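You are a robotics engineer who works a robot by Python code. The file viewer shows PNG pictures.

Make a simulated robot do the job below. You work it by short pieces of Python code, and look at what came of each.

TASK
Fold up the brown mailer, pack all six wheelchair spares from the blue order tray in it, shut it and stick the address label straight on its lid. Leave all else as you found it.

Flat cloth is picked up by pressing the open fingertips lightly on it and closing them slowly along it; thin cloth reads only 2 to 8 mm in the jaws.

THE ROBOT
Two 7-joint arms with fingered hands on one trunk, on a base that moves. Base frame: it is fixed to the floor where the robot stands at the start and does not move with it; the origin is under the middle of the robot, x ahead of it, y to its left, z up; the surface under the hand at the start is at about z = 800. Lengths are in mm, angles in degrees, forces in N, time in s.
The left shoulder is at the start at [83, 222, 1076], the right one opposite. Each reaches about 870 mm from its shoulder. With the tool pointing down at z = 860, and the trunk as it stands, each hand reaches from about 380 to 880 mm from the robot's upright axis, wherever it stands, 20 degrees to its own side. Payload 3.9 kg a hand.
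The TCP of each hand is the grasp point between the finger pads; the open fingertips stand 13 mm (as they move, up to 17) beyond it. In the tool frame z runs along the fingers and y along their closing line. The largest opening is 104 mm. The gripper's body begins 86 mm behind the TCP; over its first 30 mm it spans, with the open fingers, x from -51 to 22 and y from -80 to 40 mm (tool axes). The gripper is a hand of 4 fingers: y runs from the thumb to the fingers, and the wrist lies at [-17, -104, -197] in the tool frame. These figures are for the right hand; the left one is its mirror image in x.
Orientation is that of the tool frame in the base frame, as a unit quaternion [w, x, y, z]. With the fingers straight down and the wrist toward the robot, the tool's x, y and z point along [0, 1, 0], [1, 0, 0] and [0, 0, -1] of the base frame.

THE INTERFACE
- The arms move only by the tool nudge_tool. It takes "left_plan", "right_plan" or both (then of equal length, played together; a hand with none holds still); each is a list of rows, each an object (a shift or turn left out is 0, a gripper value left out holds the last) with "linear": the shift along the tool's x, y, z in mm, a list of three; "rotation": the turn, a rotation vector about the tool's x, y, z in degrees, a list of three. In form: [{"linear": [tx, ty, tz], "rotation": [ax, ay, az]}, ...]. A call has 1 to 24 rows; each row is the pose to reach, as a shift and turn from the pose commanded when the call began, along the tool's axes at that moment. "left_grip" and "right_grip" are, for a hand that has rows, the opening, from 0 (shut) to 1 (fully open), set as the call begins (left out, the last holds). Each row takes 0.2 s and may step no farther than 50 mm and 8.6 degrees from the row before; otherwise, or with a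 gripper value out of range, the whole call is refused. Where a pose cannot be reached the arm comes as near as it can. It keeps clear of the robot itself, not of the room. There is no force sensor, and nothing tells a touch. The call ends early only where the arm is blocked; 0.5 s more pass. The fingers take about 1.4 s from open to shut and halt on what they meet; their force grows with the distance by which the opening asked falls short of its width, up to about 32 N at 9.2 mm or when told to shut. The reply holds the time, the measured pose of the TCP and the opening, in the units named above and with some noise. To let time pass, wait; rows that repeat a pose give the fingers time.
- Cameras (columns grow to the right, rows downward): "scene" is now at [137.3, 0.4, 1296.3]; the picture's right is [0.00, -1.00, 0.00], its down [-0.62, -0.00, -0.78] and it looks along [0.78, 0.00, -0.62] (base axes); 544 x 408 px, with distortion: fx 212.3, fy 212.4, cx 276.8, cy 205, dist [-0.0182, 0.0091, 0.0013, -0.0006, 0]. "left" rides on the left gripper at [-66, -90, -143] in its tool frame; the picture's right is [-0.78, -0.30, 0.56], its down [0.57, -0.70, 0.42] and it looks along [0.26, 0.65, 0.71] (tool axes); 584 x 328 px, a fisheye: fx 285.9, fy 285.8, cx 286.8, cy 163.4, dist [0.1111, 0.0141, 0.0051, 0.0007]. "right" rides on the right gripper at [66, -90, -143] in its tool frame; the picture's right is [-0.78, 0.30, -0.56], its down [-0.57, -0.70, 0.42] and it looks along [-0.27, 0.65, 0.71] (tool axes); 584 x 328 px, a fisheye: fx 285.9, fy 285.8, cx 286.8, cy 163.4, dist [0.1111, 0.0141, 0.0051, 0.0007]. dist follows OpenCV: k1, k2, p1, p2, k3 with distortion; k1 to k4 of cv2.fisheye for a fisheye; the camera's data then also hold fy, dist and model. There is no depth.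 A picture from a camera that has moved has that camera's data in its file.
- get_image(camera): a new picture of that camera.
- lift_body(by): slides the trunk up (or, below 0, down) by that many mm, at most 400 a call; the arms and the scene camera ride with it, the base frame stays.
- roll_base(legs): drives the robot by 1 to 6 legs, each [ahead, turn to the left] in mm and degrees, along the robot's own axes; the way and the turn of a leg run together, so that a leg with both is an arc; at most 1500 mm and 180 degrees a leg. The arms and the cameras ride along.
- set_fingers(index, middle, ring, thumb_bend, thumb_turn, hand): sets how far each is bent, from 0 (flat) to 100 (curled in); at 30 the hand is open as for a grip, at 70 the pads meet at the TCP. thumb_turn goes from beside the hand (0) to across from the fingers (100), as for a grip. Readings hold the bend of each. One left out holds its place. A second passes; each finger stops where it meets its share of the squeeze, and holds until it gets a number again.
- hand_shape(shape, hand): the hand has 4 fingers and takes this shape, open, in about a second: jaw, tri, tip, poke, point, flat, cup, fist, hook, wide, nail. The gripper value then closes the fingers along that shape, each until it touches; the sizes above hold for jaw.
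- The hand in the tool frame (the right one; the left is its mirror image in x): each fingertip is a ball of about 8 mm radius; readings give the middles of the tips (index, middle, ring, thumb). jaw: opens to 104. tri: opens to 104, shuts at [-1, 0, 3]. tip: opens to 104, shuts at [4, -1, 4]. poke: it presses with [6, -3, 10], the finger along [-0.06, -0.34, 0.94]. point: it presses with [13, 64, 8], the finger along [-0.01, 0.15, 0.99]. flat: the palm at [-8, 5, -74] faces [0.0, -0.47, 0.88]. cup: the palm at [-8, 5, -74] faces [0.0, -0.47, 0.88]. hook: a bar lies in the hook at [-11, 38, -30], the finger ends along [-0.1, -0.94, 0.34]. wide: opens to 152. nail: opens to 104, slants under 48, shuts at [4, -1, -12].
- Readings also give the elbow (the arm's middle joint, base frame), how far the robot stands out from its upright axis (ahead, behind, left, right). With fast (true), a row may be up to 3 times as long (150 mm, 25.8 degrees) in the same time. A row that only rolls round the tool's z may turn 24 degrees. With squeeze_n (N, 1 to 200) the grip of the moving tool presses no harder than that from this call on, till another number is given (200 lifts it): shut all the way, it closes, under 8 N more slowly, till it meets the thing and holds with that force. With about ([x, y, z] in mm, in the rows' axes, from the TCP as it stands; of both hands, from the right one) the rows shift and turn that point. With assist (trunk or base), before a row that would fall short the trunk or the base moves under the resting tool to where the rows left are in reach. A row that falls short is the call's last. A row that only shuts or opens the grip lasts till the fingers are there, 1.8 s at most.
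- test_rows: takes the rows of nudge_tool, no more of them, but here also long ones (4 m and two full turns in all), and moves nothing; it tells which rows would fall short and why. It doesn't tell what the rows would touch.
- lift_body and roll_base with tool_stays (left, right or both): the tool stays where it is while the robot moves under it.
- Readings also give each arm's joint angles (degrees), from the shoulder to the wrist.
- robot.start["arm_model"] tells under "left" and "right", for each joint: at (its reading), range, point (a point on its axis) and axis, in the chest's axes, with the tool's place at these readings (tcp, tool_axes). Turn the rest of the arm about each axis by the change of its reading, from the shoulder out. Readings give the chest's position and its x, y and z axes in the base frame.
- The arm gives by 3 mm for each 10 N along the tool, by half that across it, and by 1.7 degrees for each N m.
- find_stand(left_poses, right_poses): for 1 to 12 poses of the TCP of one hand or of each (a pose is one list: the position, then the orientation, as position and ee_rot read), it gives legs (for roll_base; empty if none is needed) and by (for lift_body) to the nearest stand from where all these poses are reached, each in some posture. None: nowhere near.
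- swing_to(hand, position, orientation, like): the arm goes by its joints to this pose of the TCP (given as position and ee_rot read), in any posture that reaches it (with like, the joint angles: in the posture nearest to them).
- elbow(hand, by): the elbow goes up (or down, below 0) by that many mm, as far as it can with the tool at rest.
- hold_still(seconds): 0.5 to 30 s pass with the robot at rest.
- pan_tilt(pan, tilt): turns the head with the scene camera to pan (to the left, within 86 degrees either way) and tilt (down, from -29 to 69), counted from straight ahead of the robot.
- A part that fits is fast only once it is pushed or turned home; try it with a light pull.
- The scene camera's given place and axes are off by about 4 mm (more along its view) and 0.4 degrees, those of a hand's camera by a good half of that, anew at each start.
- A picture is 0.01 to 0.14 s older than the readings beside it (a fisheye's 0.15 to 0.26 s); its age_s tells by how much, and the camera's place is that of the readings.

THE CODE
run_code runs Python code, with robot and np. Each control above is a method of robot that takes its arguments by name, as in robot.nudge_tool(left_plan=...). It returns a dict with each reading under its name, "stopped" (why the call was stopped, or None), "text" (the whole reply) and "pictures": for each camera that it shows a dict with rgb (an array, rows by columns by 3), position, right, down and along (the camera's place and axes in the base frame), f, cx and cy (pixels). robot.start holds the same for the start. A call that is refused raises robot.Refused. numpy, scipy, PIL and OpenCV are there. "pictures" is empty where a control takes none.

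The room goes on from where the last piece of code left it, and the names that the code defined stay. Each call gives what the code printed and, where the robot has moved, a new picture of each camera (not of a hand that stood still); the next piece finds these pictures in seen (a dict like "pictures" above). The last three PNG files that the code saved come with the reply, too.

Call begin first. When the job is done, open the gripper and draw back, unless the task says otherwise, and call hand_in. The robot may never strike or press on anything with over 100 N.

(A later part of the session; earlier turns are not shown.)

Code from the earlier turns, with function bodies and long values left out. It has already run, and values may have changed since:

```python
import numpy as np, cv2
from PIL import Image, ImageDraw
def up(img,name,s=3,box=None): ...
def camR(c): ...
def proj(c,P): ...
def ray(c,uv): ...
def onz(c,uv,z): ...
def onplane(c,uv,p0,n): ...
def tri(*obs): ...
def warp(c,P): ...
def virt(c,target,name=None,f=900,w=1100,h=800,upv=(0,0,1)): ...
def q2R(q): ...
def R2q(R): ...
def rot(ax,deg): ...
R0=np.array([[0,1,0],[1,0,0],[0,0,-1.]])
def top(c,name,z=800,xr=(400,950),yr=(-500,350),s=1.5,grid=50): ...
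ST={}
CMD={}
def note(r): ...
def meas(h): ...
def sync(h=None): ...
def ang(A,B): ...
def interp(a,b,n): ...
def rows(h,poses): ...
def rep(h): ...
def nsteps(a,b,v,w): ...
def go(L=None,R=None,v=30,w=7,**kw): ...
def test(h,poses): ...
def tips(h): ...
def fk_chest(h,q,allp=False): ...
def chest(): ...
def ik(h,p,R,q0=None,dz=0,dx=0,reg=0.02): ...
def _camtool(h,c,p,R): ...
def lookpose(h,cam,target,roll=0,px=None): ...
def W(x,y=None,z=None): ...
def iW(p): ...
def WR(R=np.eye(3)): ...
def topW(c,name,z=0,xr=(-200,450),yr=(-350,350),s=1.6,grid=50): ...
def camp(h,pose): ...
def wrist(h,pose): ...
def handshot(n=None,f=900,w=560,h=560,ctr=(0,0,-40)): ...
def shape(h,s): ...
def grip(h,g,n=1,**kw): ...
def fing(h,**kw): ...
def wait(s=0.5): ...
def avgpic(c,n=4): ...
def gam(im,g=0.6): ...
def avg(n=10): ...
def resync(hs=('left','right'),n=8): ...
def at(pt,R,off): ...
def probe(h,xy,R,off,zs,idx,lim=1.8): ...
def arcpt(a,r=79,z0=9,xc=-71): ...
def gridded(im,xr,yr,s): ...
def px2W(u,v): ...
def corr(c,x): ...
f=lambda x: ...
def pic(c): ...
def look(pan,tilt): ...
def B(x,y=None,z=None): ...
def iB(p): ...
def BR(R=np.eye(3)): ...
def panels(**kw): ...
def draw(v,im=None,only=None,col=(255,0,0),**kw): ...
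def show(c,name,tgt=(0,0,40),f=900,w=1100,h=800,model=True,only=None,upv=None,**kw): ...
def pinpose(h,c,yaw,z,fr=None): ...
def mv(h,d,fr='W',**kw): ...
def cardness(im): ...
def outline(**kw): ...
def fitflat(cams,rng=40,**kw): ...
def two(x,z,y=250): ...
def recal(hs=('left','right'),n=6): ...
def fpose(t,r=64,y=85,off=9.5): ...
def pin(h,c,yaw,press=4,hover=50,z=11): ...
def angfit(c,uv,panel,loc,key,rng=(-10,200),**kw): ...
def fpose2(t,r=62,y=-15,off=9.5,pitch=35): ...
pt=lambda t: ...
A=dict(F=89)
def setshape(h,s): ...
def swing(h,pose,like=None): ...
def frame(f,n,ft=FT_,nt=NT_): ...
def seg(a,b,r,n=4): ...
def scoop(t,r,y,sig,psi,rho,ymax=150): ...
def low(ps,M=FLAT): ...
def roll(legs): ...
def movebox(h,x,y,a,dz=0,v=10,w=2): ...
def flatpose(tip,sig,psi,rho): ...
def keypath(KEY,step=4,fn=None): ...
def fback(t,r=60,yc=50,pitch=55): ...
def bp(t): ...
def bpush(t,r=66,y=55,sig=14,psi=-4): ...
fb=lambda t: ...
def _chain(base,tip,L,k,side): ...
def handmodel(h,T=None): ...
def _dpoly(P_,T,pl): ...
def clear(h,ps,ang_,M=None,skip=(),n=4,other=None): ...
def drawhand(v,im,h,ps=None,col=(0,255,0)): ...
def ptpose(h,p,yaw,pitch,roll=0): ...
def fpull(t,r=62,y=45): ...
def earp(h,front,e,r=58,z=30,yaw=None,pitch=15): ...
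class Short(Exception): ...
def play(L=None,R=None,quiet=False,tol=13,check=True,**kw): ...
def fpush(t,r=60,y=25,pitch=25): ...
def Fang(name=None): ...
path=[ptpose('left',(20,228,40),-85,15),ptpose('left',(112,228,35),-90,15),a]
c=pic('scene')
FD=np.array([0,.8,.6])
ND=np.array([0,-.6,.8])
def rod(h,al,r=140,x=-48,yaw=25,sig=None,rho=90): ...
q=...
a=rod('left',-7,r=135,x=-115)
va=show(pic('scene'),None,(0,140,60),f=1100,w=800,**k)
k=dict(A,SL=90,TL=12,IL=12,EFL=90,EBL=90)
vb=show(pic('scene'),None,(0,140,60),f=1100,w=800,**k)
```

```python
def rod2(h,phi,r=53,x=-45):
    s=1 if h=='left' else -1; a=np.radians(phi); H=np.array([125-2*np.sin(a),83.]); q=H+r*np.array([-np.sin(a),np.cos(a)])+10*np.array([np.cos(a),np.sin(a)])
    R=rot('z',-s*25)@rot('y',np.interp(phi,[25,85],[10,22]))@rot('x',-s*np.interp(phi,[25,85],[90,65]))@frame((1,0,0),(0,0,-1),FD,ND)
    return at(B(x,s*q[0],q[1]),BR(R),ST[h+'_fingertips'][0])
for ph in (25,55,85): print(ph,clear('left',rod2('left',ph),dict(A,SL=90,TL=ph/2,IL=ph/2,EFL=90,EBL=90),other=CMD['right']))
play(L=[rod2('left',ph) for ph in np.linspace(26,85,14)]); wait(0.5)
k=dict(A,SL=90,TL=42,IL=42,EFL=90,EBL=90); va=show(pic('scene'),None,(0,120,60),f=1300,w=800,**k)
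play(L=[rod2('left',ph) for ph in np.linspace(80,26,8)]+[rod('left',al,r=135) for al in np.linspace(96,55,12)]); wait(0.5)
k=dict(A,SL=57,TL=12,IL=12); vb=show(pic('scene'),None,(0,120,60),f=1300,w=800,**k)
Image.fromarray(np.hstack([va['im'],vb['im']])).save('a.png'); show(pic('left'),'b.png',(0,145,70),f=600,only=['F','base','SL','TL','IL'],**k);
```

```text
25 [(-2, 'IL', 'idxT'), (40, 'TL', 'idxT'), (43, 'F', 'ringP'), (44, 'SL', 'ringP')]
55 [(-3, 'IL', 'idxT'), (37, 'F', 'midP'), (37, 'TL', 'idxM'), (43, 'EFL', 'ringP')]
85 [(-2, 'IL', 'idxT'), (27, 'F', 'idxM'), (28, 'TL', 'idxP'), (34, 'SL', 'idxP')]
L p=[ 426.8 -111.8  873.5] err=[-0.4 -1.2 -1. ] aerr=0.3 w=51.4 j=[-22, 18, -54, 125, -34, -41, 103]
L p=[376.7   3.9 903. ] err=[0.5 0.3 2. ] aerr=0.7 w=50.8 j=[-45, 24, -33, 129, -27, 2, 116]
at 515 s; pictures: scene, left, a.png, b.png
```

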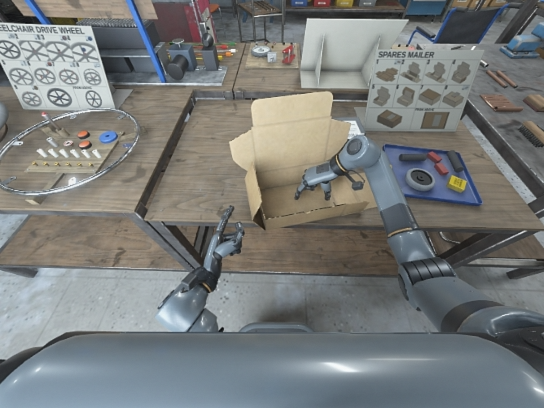

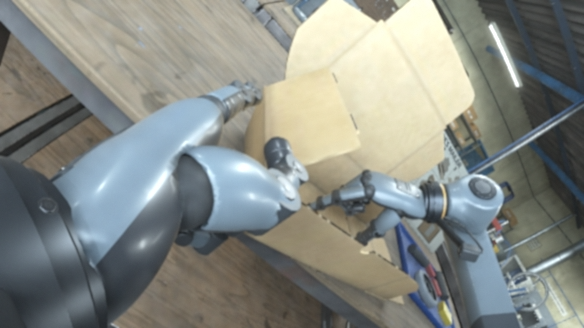

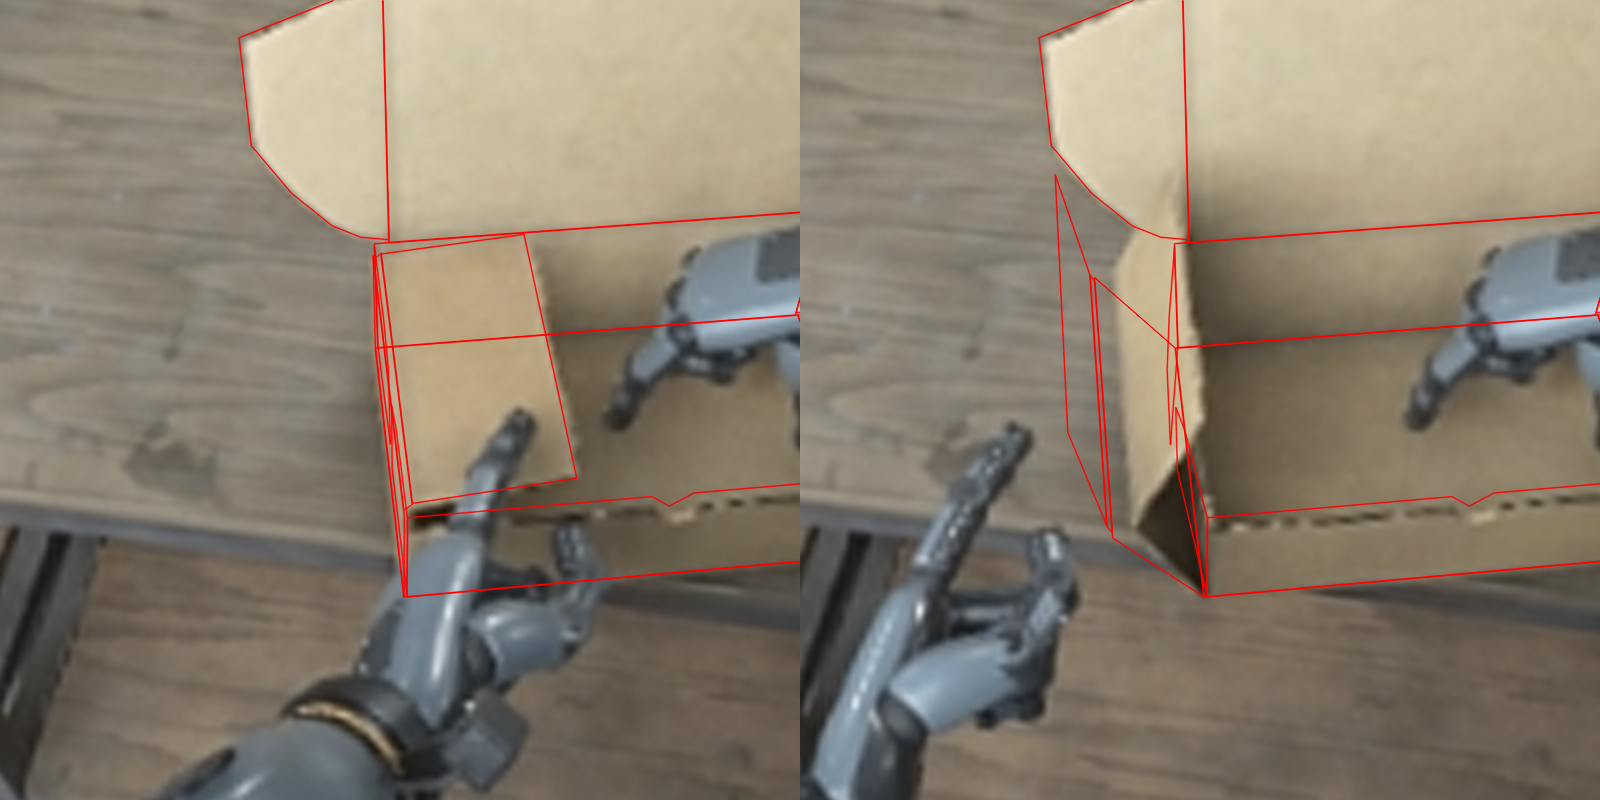

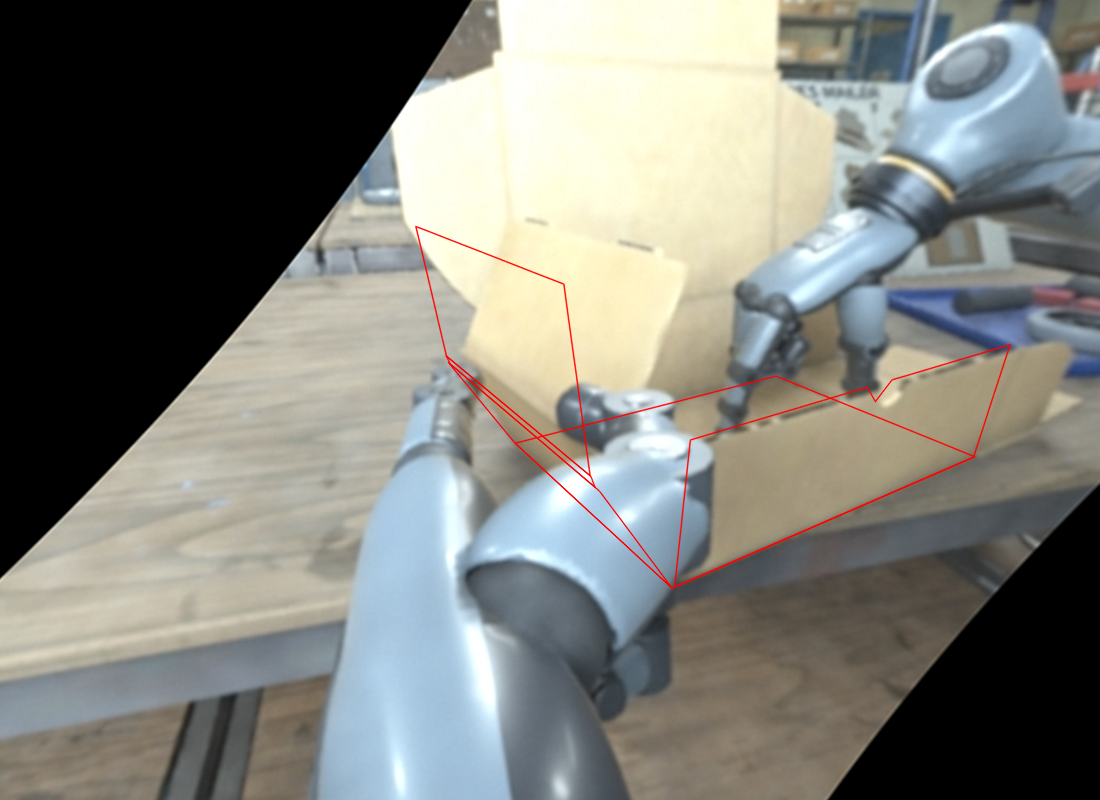

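```python
e,sl=angfit(vb,(340,527),'SL',(79,82),'SL',(30,100),**{k_:v_ for k_,v_ in A.items() if k_!='SL'}); print(e,sl)
best=min((np.linalg.norm(proj(vb,B(panels(**dict(A,SL=sl,TL=t/2,IL=t/2))['IL'][1][2]))-(403,432)),t) for t in np.arange(0,120,1.)); print(best)
A.update(SL=sl,TL=best[1]/2,IL=best[1]/2)
go(L=(CMD['left'][0]+BR()@[-10,90,60],None),v=20)
def jawT(h,D):
    m=1 if h=='right' else -1; f=(D-17)/103.
    return np.array([[m*(7+5*f),D/2,3.5],[-m*11,D/2,4],[-m*(30+5*f),D/2,0.3],[0,-D/2,3-2*f]])
def rollpose(h,w,phi,r=52,zT=None,gap=0,xc=-10):
    """w: outer wall angle, phi: fold of the inner panel; returns pose, centre distance"""
    s=1 if h=='left' else -1; n='L' if s>0 else 'R'
    T_=panels(**{'S'+n:w,'T'+n:phi/2,'I'+n:phi/2}); Ti=T_['I'+n][0]; Ts=T_['S'+n][0]
    F=Ti[0]+r*Ti[1][:,0]-(10+gap)*Ti[1][:,2]
    if zT is None: zT=np.interp(phi,[120,180],[45,32])
    T=Ts[0]+(zT-2.5)*Ts[1][:,0]-(10+gap)*Ts[1][:,2]
    d=F-T; D=np.linalg.norm(d); ty=d/D; tx=np.array([s,0,0.]); tz=np.cross(tx,ty)
    R=np.stack([tx,ty,tz],1); c=(F+T)/2; c[0]=xc
    return (B(c-2.5*tz),BR(R)),D
SEQ=[(sl,best[1],7),(sl,best[1],0),(78,62,0),(88,80,0),(88,100,0),(88,120,0),(88,140,0),(88,160,0),(89,178,0)]
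q=np.array([0,35,-10,110,60,-50,-30.])
for w,ph,g in SEQ:
    ps,D=rollpose('left',w,ph,gap=g); q,e=ik('left',*ps,q)
    print(w,ph,'D',round(D),'pitch',round(np.degrees(np.arccos(-ps[1][2,2]))),q,round(e),iW(wrist('left',ps)),clear('left',ps,dict(A,SL=w,TL=ph/2,IL=ph/2,EFL=90,EBL=90),M=handmodel('left',jawT('left',D)),skip=[('*',k) for k in('idxT','midT','ringT','thT')],other=CMD['right'],n=3))
```

```text
0.36188979302197716 68.0
(np.float64(14.426112791000675), np.float64(45.0))
L p=[328.8  78.5 961.8] err=[ 0.6 -1.9  0.8] aerr=0.1 w=50.8 j=[-58, 37, -17, 141, -26, 10, 129]
68.0 45.0 D 101 pitch 86 [  7.6  -0.5  18.7  77.5 120.1 -95.6 -93.1] 0 [-233.8  284.6   -4.4] [(-69, 'table', 'wrist'), (26, 'IL', 'midM'), (27, 'SL', 'thM')]
68.0 45.0 D 96 pitch 86 [  7.7  -1.   18.2  77.6 119.6 -95.  -93.4] 0 [-232.4  278.6   -3.8] [(-71, 'table', 'wrist'), (19, 'IL', 'midM'), (21, 'SL', 'thM')]
78 62 D 93 pitch 66 [  3.8   1.5  10.1  94.8 103.2 -84.1 -82.3] 0 [-231.6  274.9   70.2] [(-2, 'table', 'wrist'), (19, 'IL', 'midM'), (20, 'SL', 'thM')]
88 80 D 87 pitch 45 [  4.4   4.8   0.5 105.9  82.6 -78.5 -67.6] 0 [-225.2  247.3  141.6] [(18, 'SL', 'thM'), (19, 'IL', 'midM'), (21, 'EFL', 'thM')]
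88 100 D 79 pitch 33 [  6.3   7.3  -5.2 109.2  70.8 -78.8 -58.8] 0 [-220.5  226.8  175.8] [(16, 'SL', 'thM'), (19, 'IL', 'midM'), (20, 'EFL', 'thM')]
88 120 D 69 pitch 21 [  9.6   9.5 -11.2 110.5  59.5 -81.5 -50.1] 0 [-214.2  199.8  206.5] [(13, 'SL', 'thM'), (17, 'EFL', 'thM'), (19, 'IL', 'midM')]
88 140 D 58 pitch 11 [ 12.4  11.  -15.7 109.9  52.4 -84.3 -44.8] 0 [-209.1  177.9  220.8] [(11, 'SL', 'thM'), (15, 'EFL', 'thM'), (17, 'TL', 'thM')]
88 160 D 43 pitch 3 [ 15.1  12.2 -19.7 108.6  46.9 -87.7 -40.6] 0 [-204.5  157.7  230.8] [(8, 'SL', 'thM'), (12, 'EFL', 'thM'), (12, 'TL', 'thP')]
89 178 D 28 pitch 4 [ 17.6  13.1 -22.9 107.3  42.9 -91.  -37.5] 0 [-200.5  140.4  237.6] [(4, 'SL', 'thM'), (5, 'TL', 'thP'), (7, 'EFL', 'thM')]
at 517 s; pictures: scene, left
```

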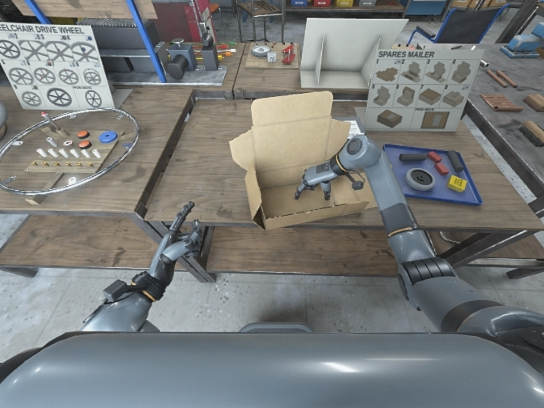

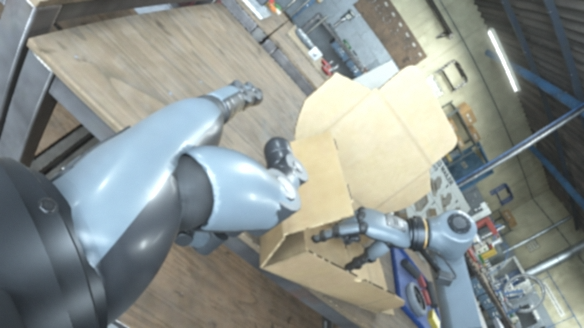

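```python
def rollpose(h,w,phi,r=52,zT=None,gap=0,xc=-10,maxp=45):
    s=1 if h=='left' else -1; n='L' if s>0 else 'R'
    T_=panels(**{'S'+n:w,'T'+n:phi/2,'I'+n:phi/2}); Ti=T_['I'+n][0]; Ts=T_['S'+n][0]
    F=Ti[0]+r*Ti[1][:,0]-(10+gap)*Ti[1][:,2]
    if zT is None: zT=np.interp(phi,[120,180],[45,32])
    T=Ts[0]+(zT-2.5)*Ts[1][:,0]-(10+gap)*Ts[1][:,2]
    d=F-T; D=np.linalg.norm(d); ty=d/D
    if np.degrees(np.arctan2(ty[2],-s*ty[1]))>maxp:
        a=np.radians(maxp); ty=np.array([0,-s*np.cos(a),np.sin(a)]); D=88; T=F-D*ty
    tx=np.array([s,0,0.]); tz=np.cross(tx,ty)
    R=np.stack([tx,ty,tz],1); c=(F+T)/2; c[0]=xc
    return (B(c-2.5*tz),BR(R)),D
setshape('left','jaw')
ps,D=rollpose('left',68,45,gap=40); ps=(ps[0]+[0,0,30],ps[1]); q,e=ik('left',*ps,[4,25,-5,105,80,-65,-60]); print(q,e)
grip('left',(88-16)/104); print(ST['left_fingertips'])
print(clear('left',ps,A,n=3))
mid=(W(-330,240,200),WR(rot('z',-45)@rot('y',-40)@R0))
print(test('left',[mid,ps]))
```

```text
left jaw [30.0, 30.0, 30.0, 30.0, 98.0] [[-11.9, 58.9, 3.0], [11.4, 58.8, 4.4], [35.0, 60.0, 0.0], [-0.1, -60.1, 0.8]]
[  1.4  25.4   7.8 115.2 102.7 -78.  -59.7] 0.0035962333215494116
[[-11.3, 42.8, 4.0], [10.5, 44.1, 3.8], [32.0, 43.7, 0.5], [-0.2, -44.0, 3.4]]
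[(51, 'IL', 'midT'), (74, 'WL', 'ringT'), (84, 'TL', 'thT')]
every row is in reach
left fingertips at the last pose, as now bent (base frame): [[477.0, 67.0, 978.0], [497.0, 76.0, 978.0], [516.0, 88.0, 981.0], [460.0, 128.0, 917.0]]
at 520 s; pictures: scene, left
```

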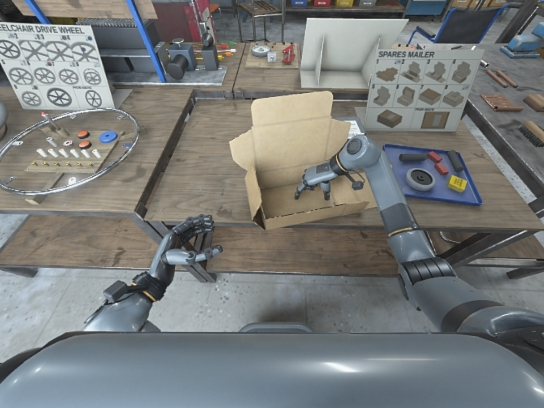

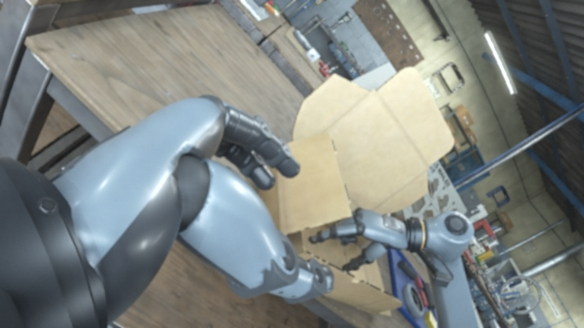

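```python
go(L=[mid,ps]); recal(('left',))
go(L=rollpose('left',68,45,gap=5)[0],v=12)
play(L=[rollpose('left',w,ph)[0] for w,ph in zip(np.linspace(68,88,12),np.linspace(45,80,12))])
def rollto(h,steps,**kw):
    for w,ph in steps:
        ps,D=rollpose(h,w,ph,**kw); g=max(0,(D-16)/104)
        go(**{h[0].upper():ps},v=5,w=3,quiet=True,**{h+'_grip':float(g)})
        print(w,ph,'D',round(D),'w',ST[h+'_grip_width'],'err',meas(h)[0]-CMD[h][0],iB(tips(h))[[1,3],1:].ravel())
rollto('left',[(88,90),(88,100)])
k=dict(A,SL=88,TL=50,IL=50,EFL=90,EBL=90); show(pic('scene'),'a.png',(0,100,60),f=1400,**k); show(pic('right'),'b.png',(0,100,50),f=700,only=['F','base','SL','TL','IL'],**k);
```

```text
L p=[473.  101.1 949.7] err=[ 0.4 -1.5 -0.1] aerr=0.4 w=73.5 j=[6, 55, -22, 98, -41, 55, 86]
recal left [ 0.3 -0.7  0.4] [0.4 0.4 0.7] 0.36
L p=[485.8  72.7 905.5] err=[-0.8 -0.8 -0.6] aerr=0.3 w=73.5 j=[8, 50, -28, 93, -43, 53, 81]
L p=[518.6   8.  878.1] err=[0.6 0.1 0.7] aerr=0.1 w=74.0 j=[14, 41, -36, 88, -47, 48, 80]
88 90 D 83 w 68.2 err [-1.4 -0.9  0.3] [ 72.7  96.8 137.9  44.3]
88 100 D 79 w 63.9 err [-0.5  0.1  1.8] [ 70.7  89.3 139.1  45. ]
at 537 s; pictures: scene, left, a.png, b.png
```

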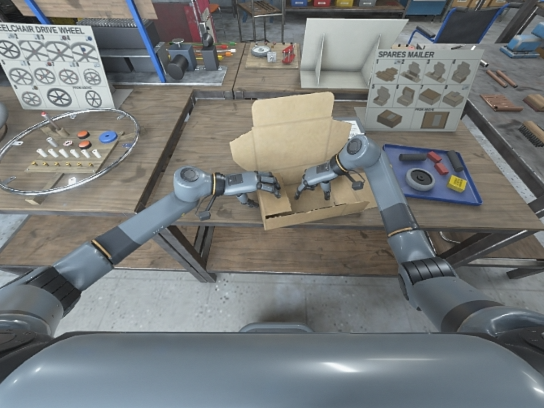

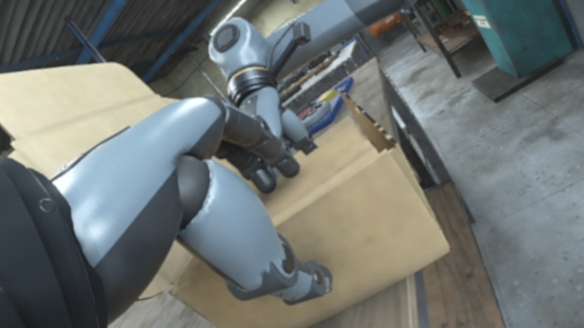

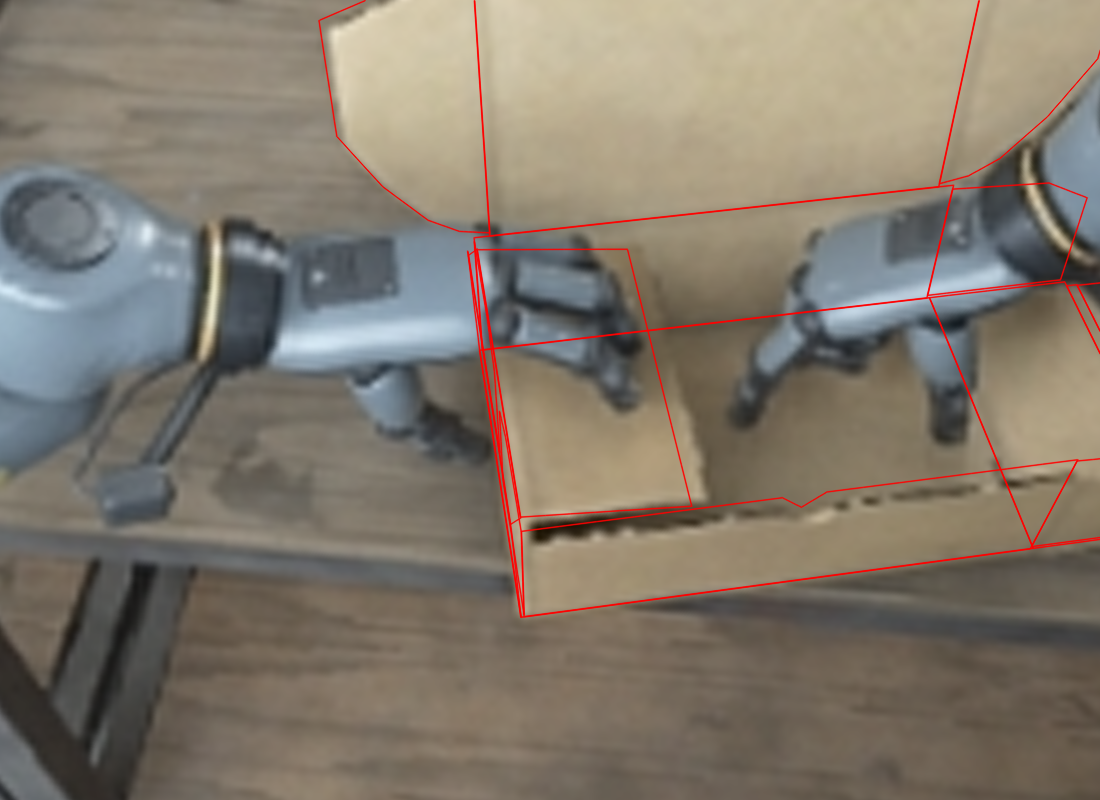

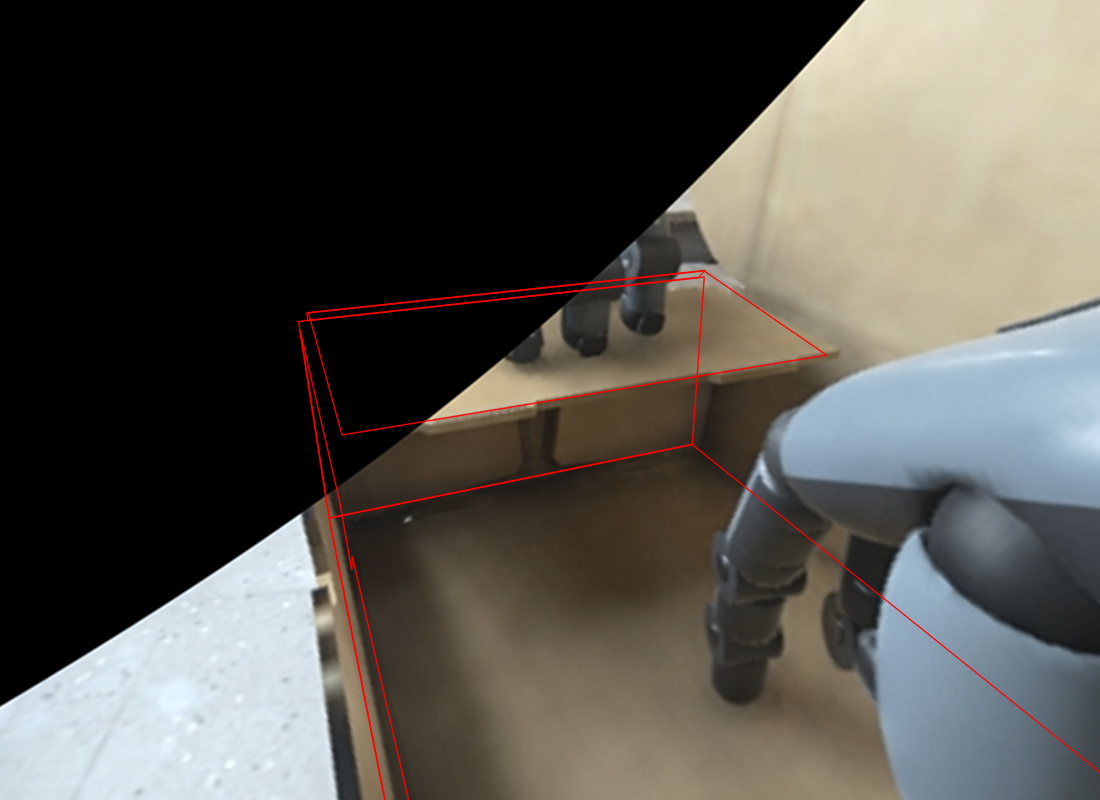

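```python
rollto('left',[(88,110),(88,120),(88,130),(88,140),(88,150),(89,158),(89,165)])
k=dict(A,SL=89,TL=82,IL=83,EFL=90,EBL=90); show(pic('scene'),'a.png',(0,100,60),f=1400,**k); show(pic('right'),'b.png',(0,110,40),f=1000,only=['F','base','SL','TL','IL'],**k);
```

```text
88 110 D 74 w 54.6 err [-0.9 -0.1  0.6] [ 72.2  77.3 135.6  47. ]
88 120 D 69 w 49.8 err [-0.5  1.2  0. ] [ 75.6  68.  137.1  46.2]
88 130 D 64 w 43.8 err [-1.1 -0.9  0.5] [ 77.3  58.7 134.5  43.5]
88 140 D 58 w 40.4 err [-1.  -0.2  0. ] [ 82.2  50.9 135.2  41.1]
88 150 D 51 w 34.0 err [-2.1  0.1  1. ] [ 89.9  44.3 136.   39.5]
89 158 D 45 w 27.3 err [-1.1  1.4  0.7] [ 95.9  38.6 135.7  37.8]
89 165 D 39 w 24.5 err [ 0.2 -0.3  0.8] [ 97.8  35.5 133.7  36.3]
at 543 s; pictures: scene, left, a.png, b.png
```

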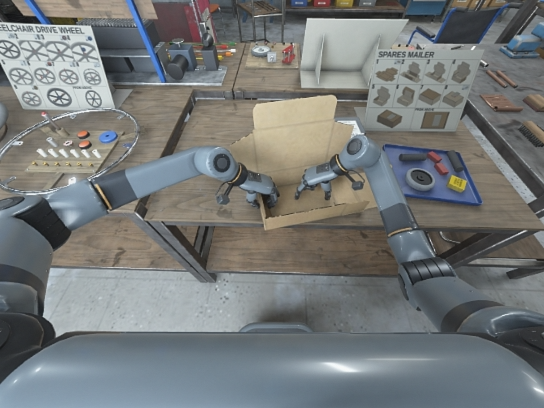

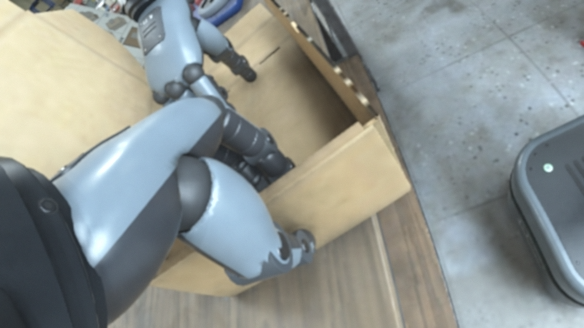

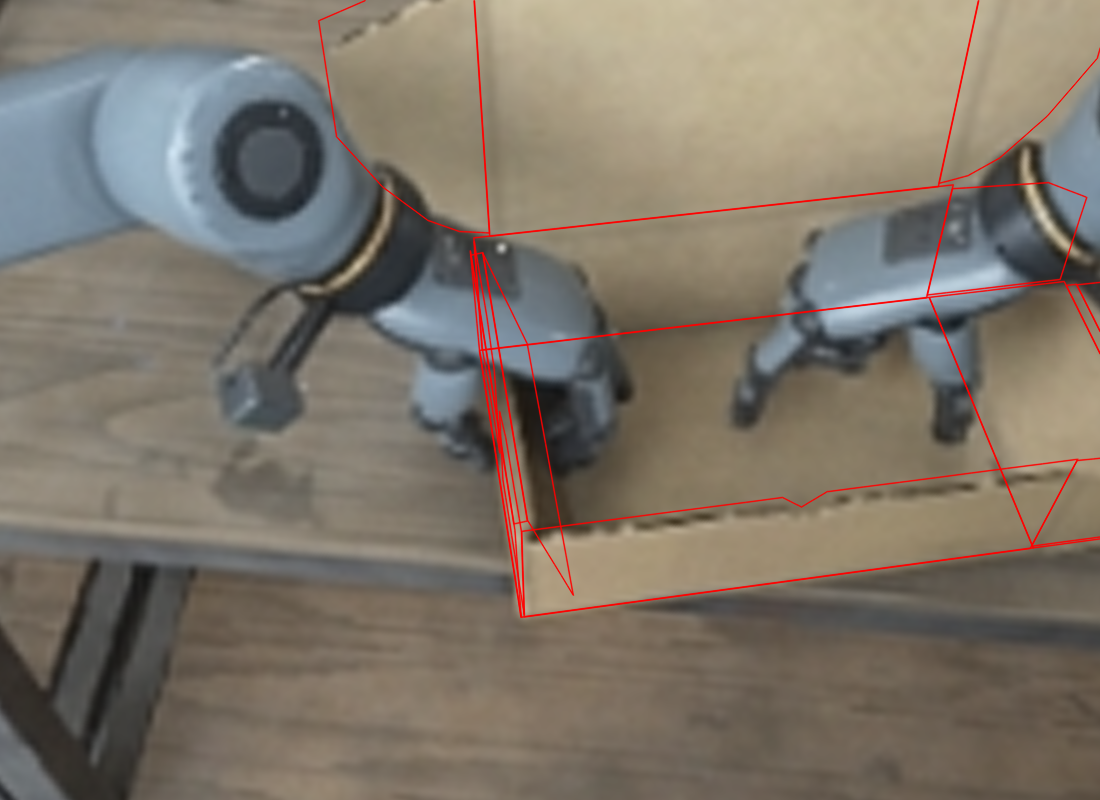

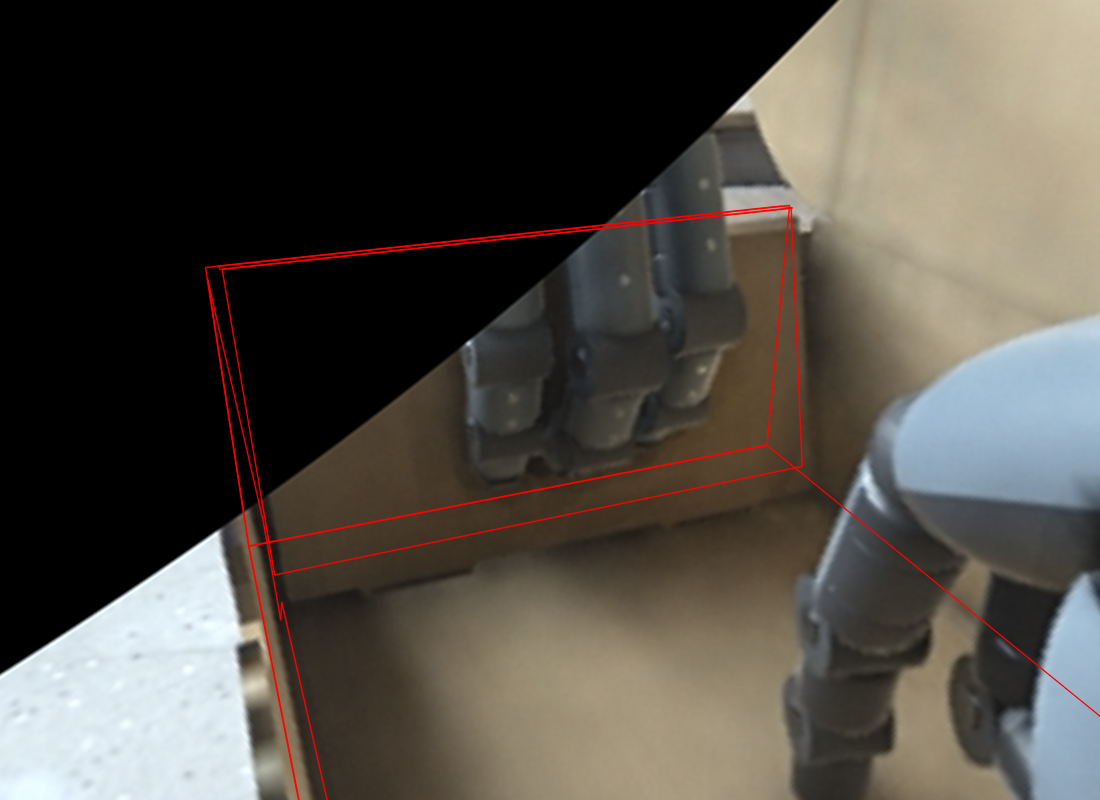

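```python
rollto('left',[(89,171),(90,177)])
va=show(pic('right'),None,(0,110,30),f=1000,w=800,h=600,model=False)
ps=(B(-10,122,30),BR(rot('z',-90)@R0))
go(L=ps,v=3,w=2,left_grip=0.0,squeeze_n=28); wait(1); print(ST['left_grip_width'],iB(tips('left')))
vb=show(pic('right'),None,(0,110,30),f=1000,w=800,h=600,model=False)
Image.fromarray(gam(np.hstack([va['im'],vb['im']]),0.7)).save('a.png')
```

```text
89 171 D 34 w 21.4 err [ 1.  -2.6  3.1] [ 97.9  35.5 133.8  37.2]
90 177 D 29 w 18.7 err [ 1.8 -4.3  5. ] [ 99.6  33.9 133.1  38.4]
L p=[513.   16.3 838. ] err=[ 0.3 -2.8  8. ] aerr=1.0 w=18.4 j=[48, 54, -63, 91, -85, 46, 136]
18.3 [[-19.1 102.   35. ]
 [  0.2 102.6  35.2]
 [ 19.8 103.3  38.2]
 [ -9.9 132.7  36.2]]
at 547 s; pictures: scene, left, a.png
```

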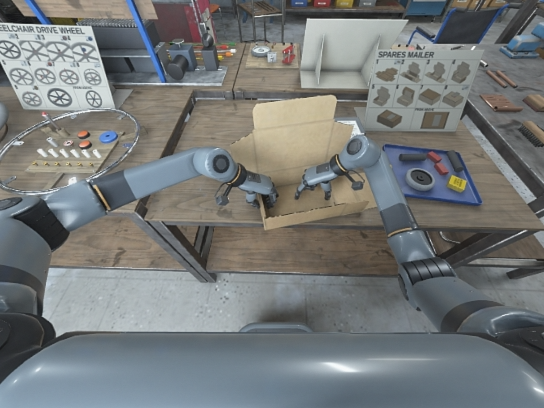

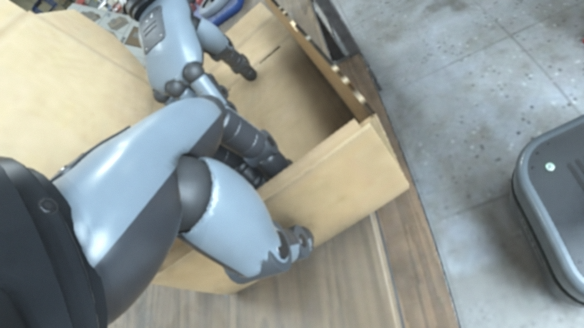

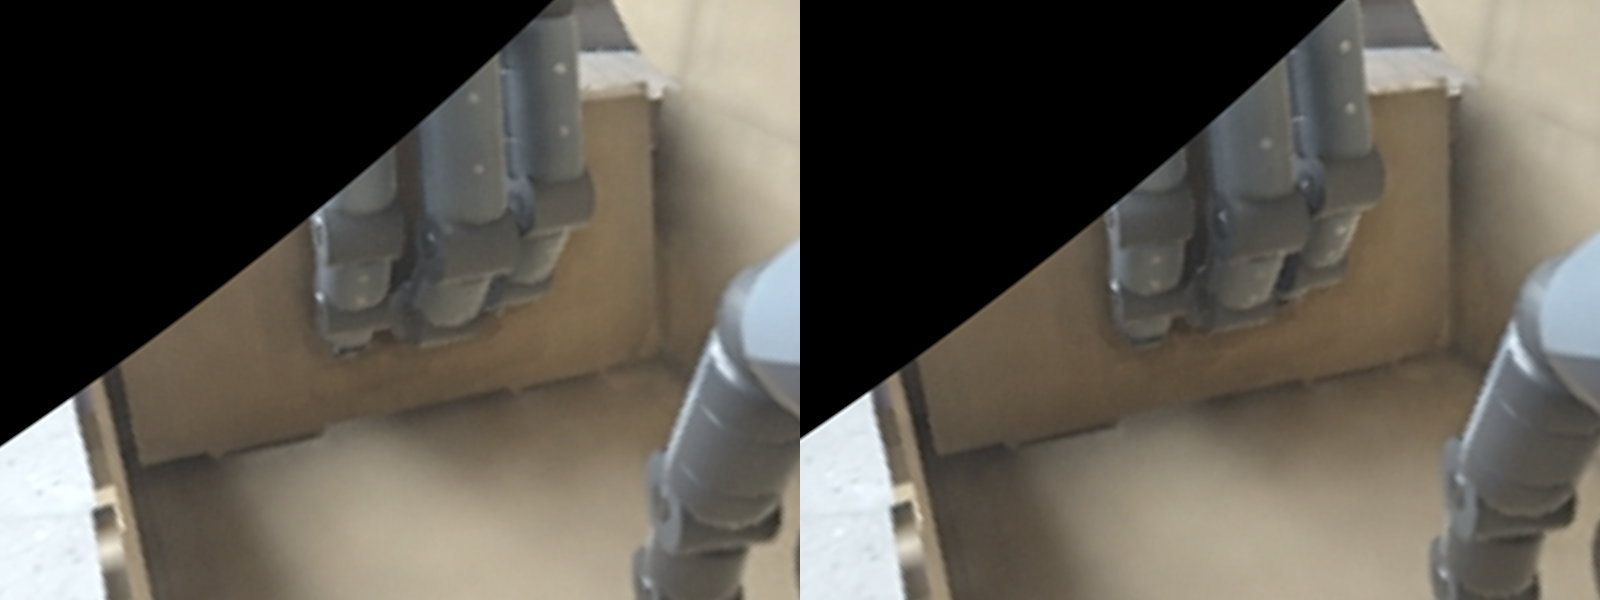

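```python
grip('left',0.25)
ps=(B(-10,119,43),BR(rot('z',-90)@R0)); go(L=ps,v=4); print(iB(tips('left')))
grip('left',0.0,squeeze_n=32); wait(1); print(rep('left'),iB(tips('left')))
vb=show(pic('right'),None,(0,110,30),f=1000,w=1000,h=700,model=False)
Image.fromarray(gam(vb['im'],0.7)).save('a.png')
```

```text
L p=[513.6  16.2 843. ] err=[-0.4 -0.2  0. ] aerr=0.4 w=27.5 j=[49, 54, -63, 92, -85, 47, 137]
[[-18.9  99.5  38.8]
 [  0.   98.   41.1]
 [ 20.7  98.8  43.1]
 [ -9.6 136.5  40.9]]
L p=[511.9  19.3 840.6] err=[-2.1  2.9 -2.4] aerr=0.4 w=13.2 j=[49, 54, -63, 92, -85, 47, 137] [[-19.1 111.6  38.3]
 [  0.2 110.9  38.9]
 [ 20.5 109.6  42.1]
 [-10.2 129.9  40.4]]
at 551 s; pictures: scene, left, a.png
```

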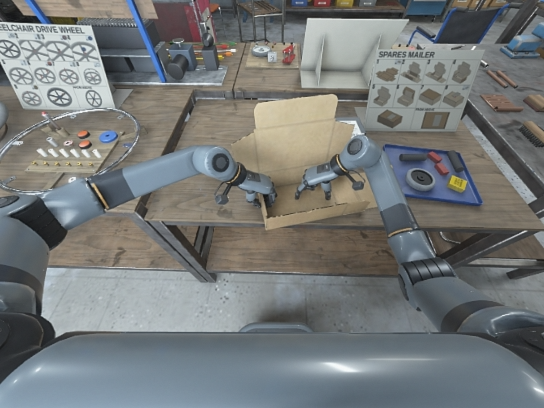

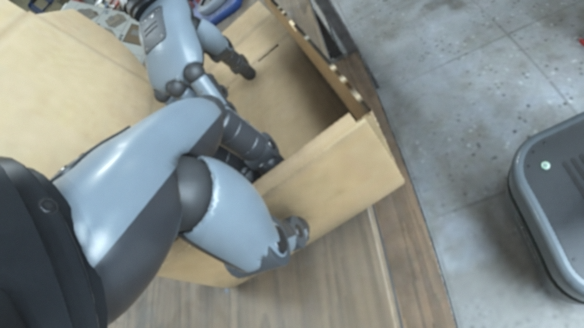

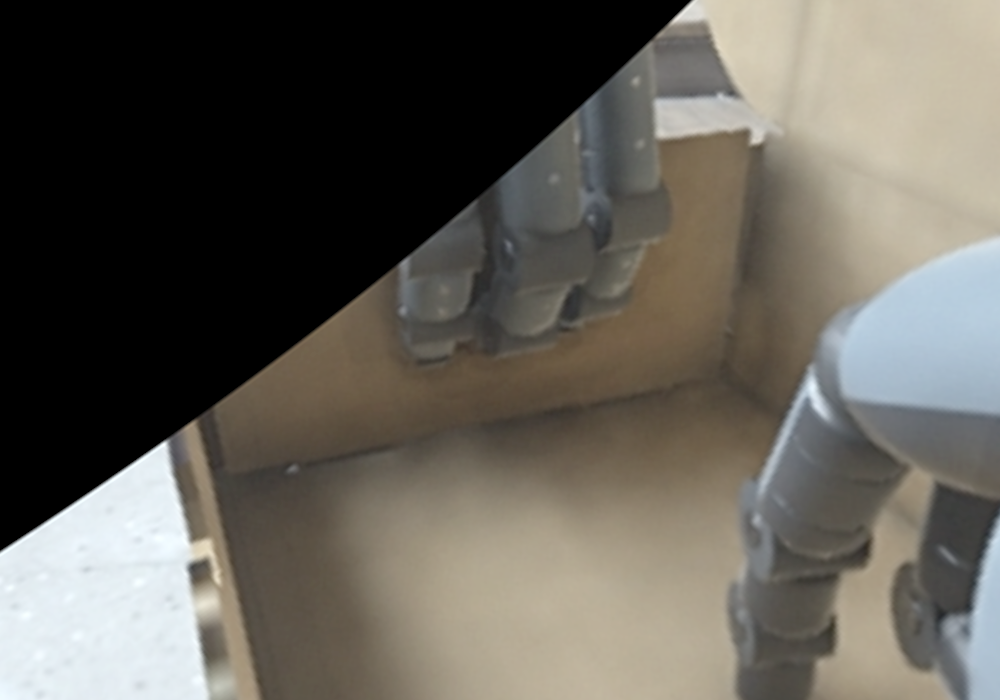

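```python
grip('left',0.3); wait(0.5); grip('left',0.6); wait(1)
vb=show(pic('right'),None,(0,110,30),f=1000,w=1000,h=700,model=False)
Image.fromarray(gam(vb['im'],0.7)).save('a.png')
k=dict(A,SL=90,TL=90,IL=90,EFL=90,EBL=90); show(pic('scene'),'b.png',(0,100,60),f=1400,**k);
```

```text
at 556 s; pictures: scene, left, a.png, b.png
```

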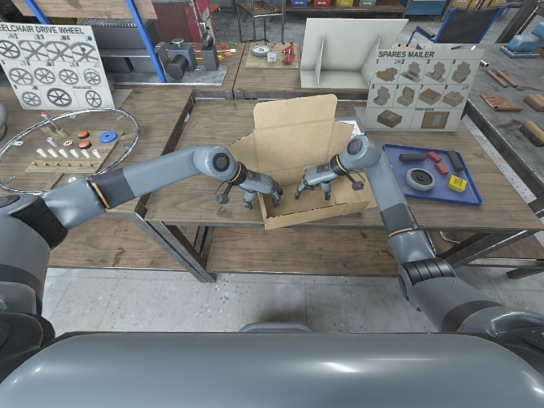

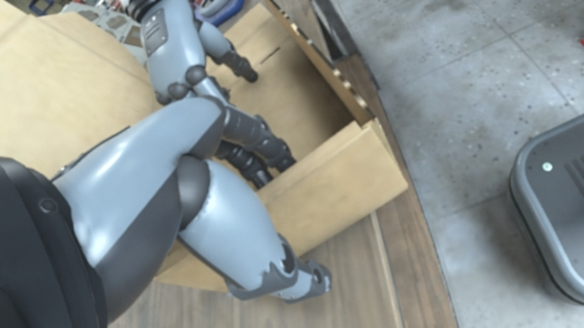

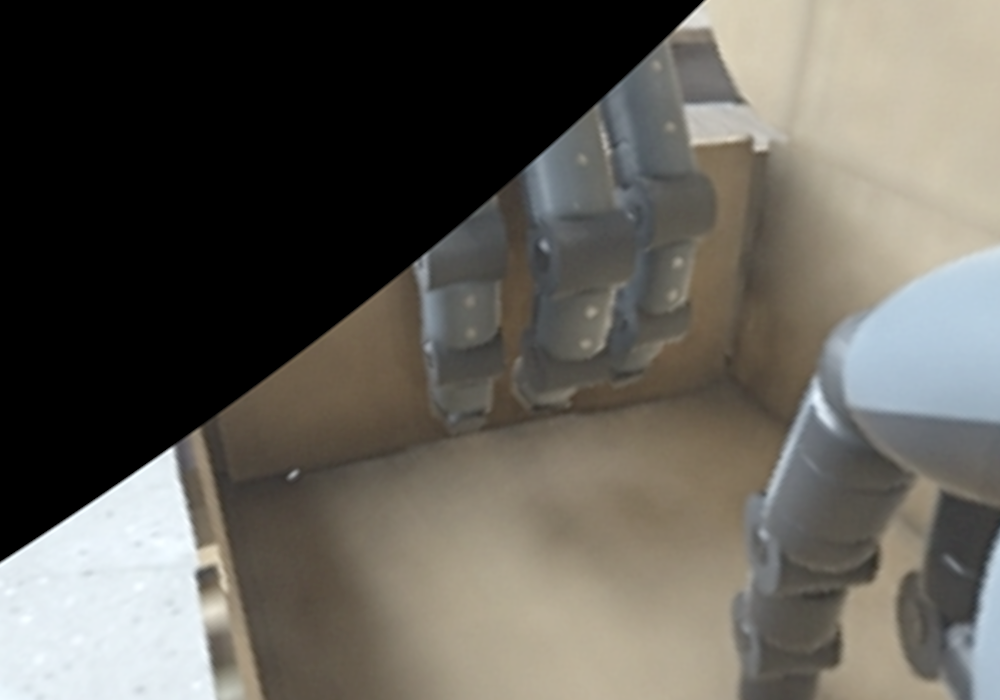

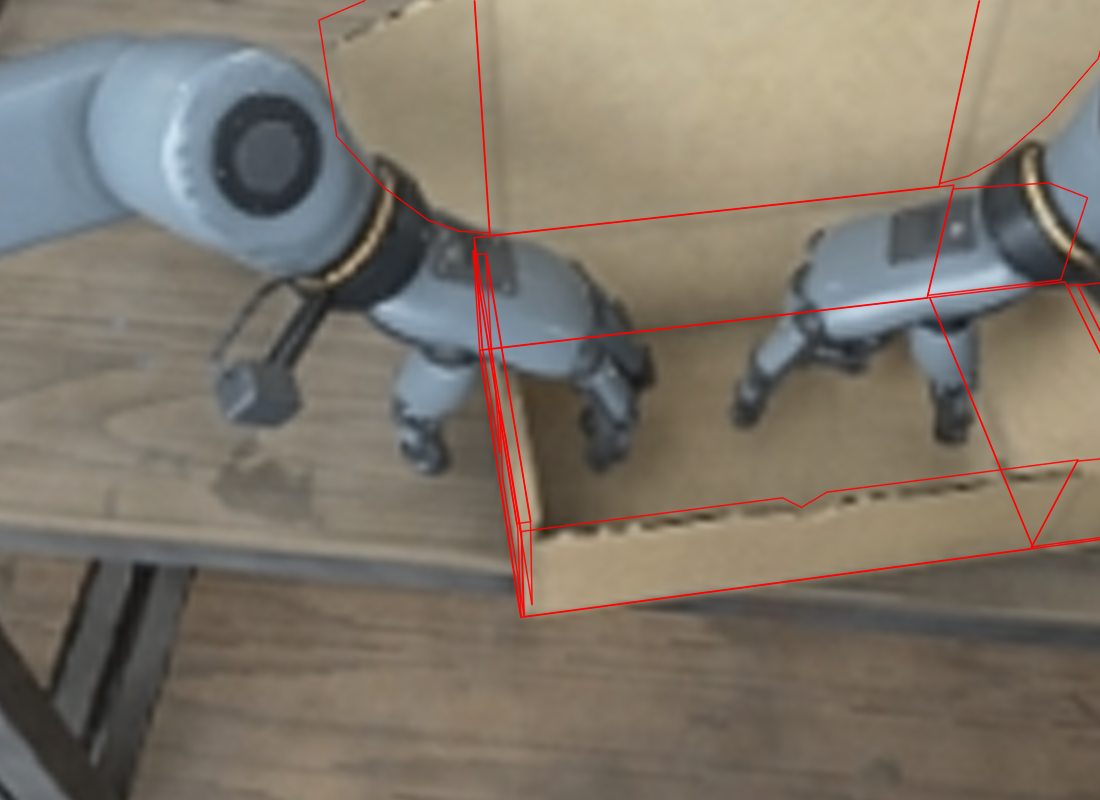

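```python
A.update(SL=90,TL=90,IL=90,EFL=90,EBL=90,F=87,B=86)
mv('right',(0,0,110),v=20,quiet=True); mv('right',(-30,-120,20),quiet=True)
ps=(B(-10,121,54),BR(rot('z',-90)@R0)); go(L=ps,v=8)
grip('left',0.0,squeeze_n=20); wait(0.5)
mv('left',(0,0,2),quiet=True)
movebox('left',-160,55,-17,v=10,w=2)
c=pic('scene'); fitflat([c,pic('right')],rng=10,**A); show(c,'a.png',(0,0,60),f=800,**A);
```

```text
L p=[513.1  19.3 852.9] err=[-0.   1.1 -1.1] aerr=0.4 w=62.2 j=[49, 55, -63, 93, -85, 48, 138]
L p=[545.8 153.4 855.3] err=[-0.4 -1.8 -0.7] aerr=0.4 w=2.0 j=[52, 51, -59, 63, -66, 78, 83]
{'x': np.float64(-153.7), 'y': np.float64(47.5), 'a': np.float64(-13.79)}
at 568 s; pictures: scene, right, left, a.png
```

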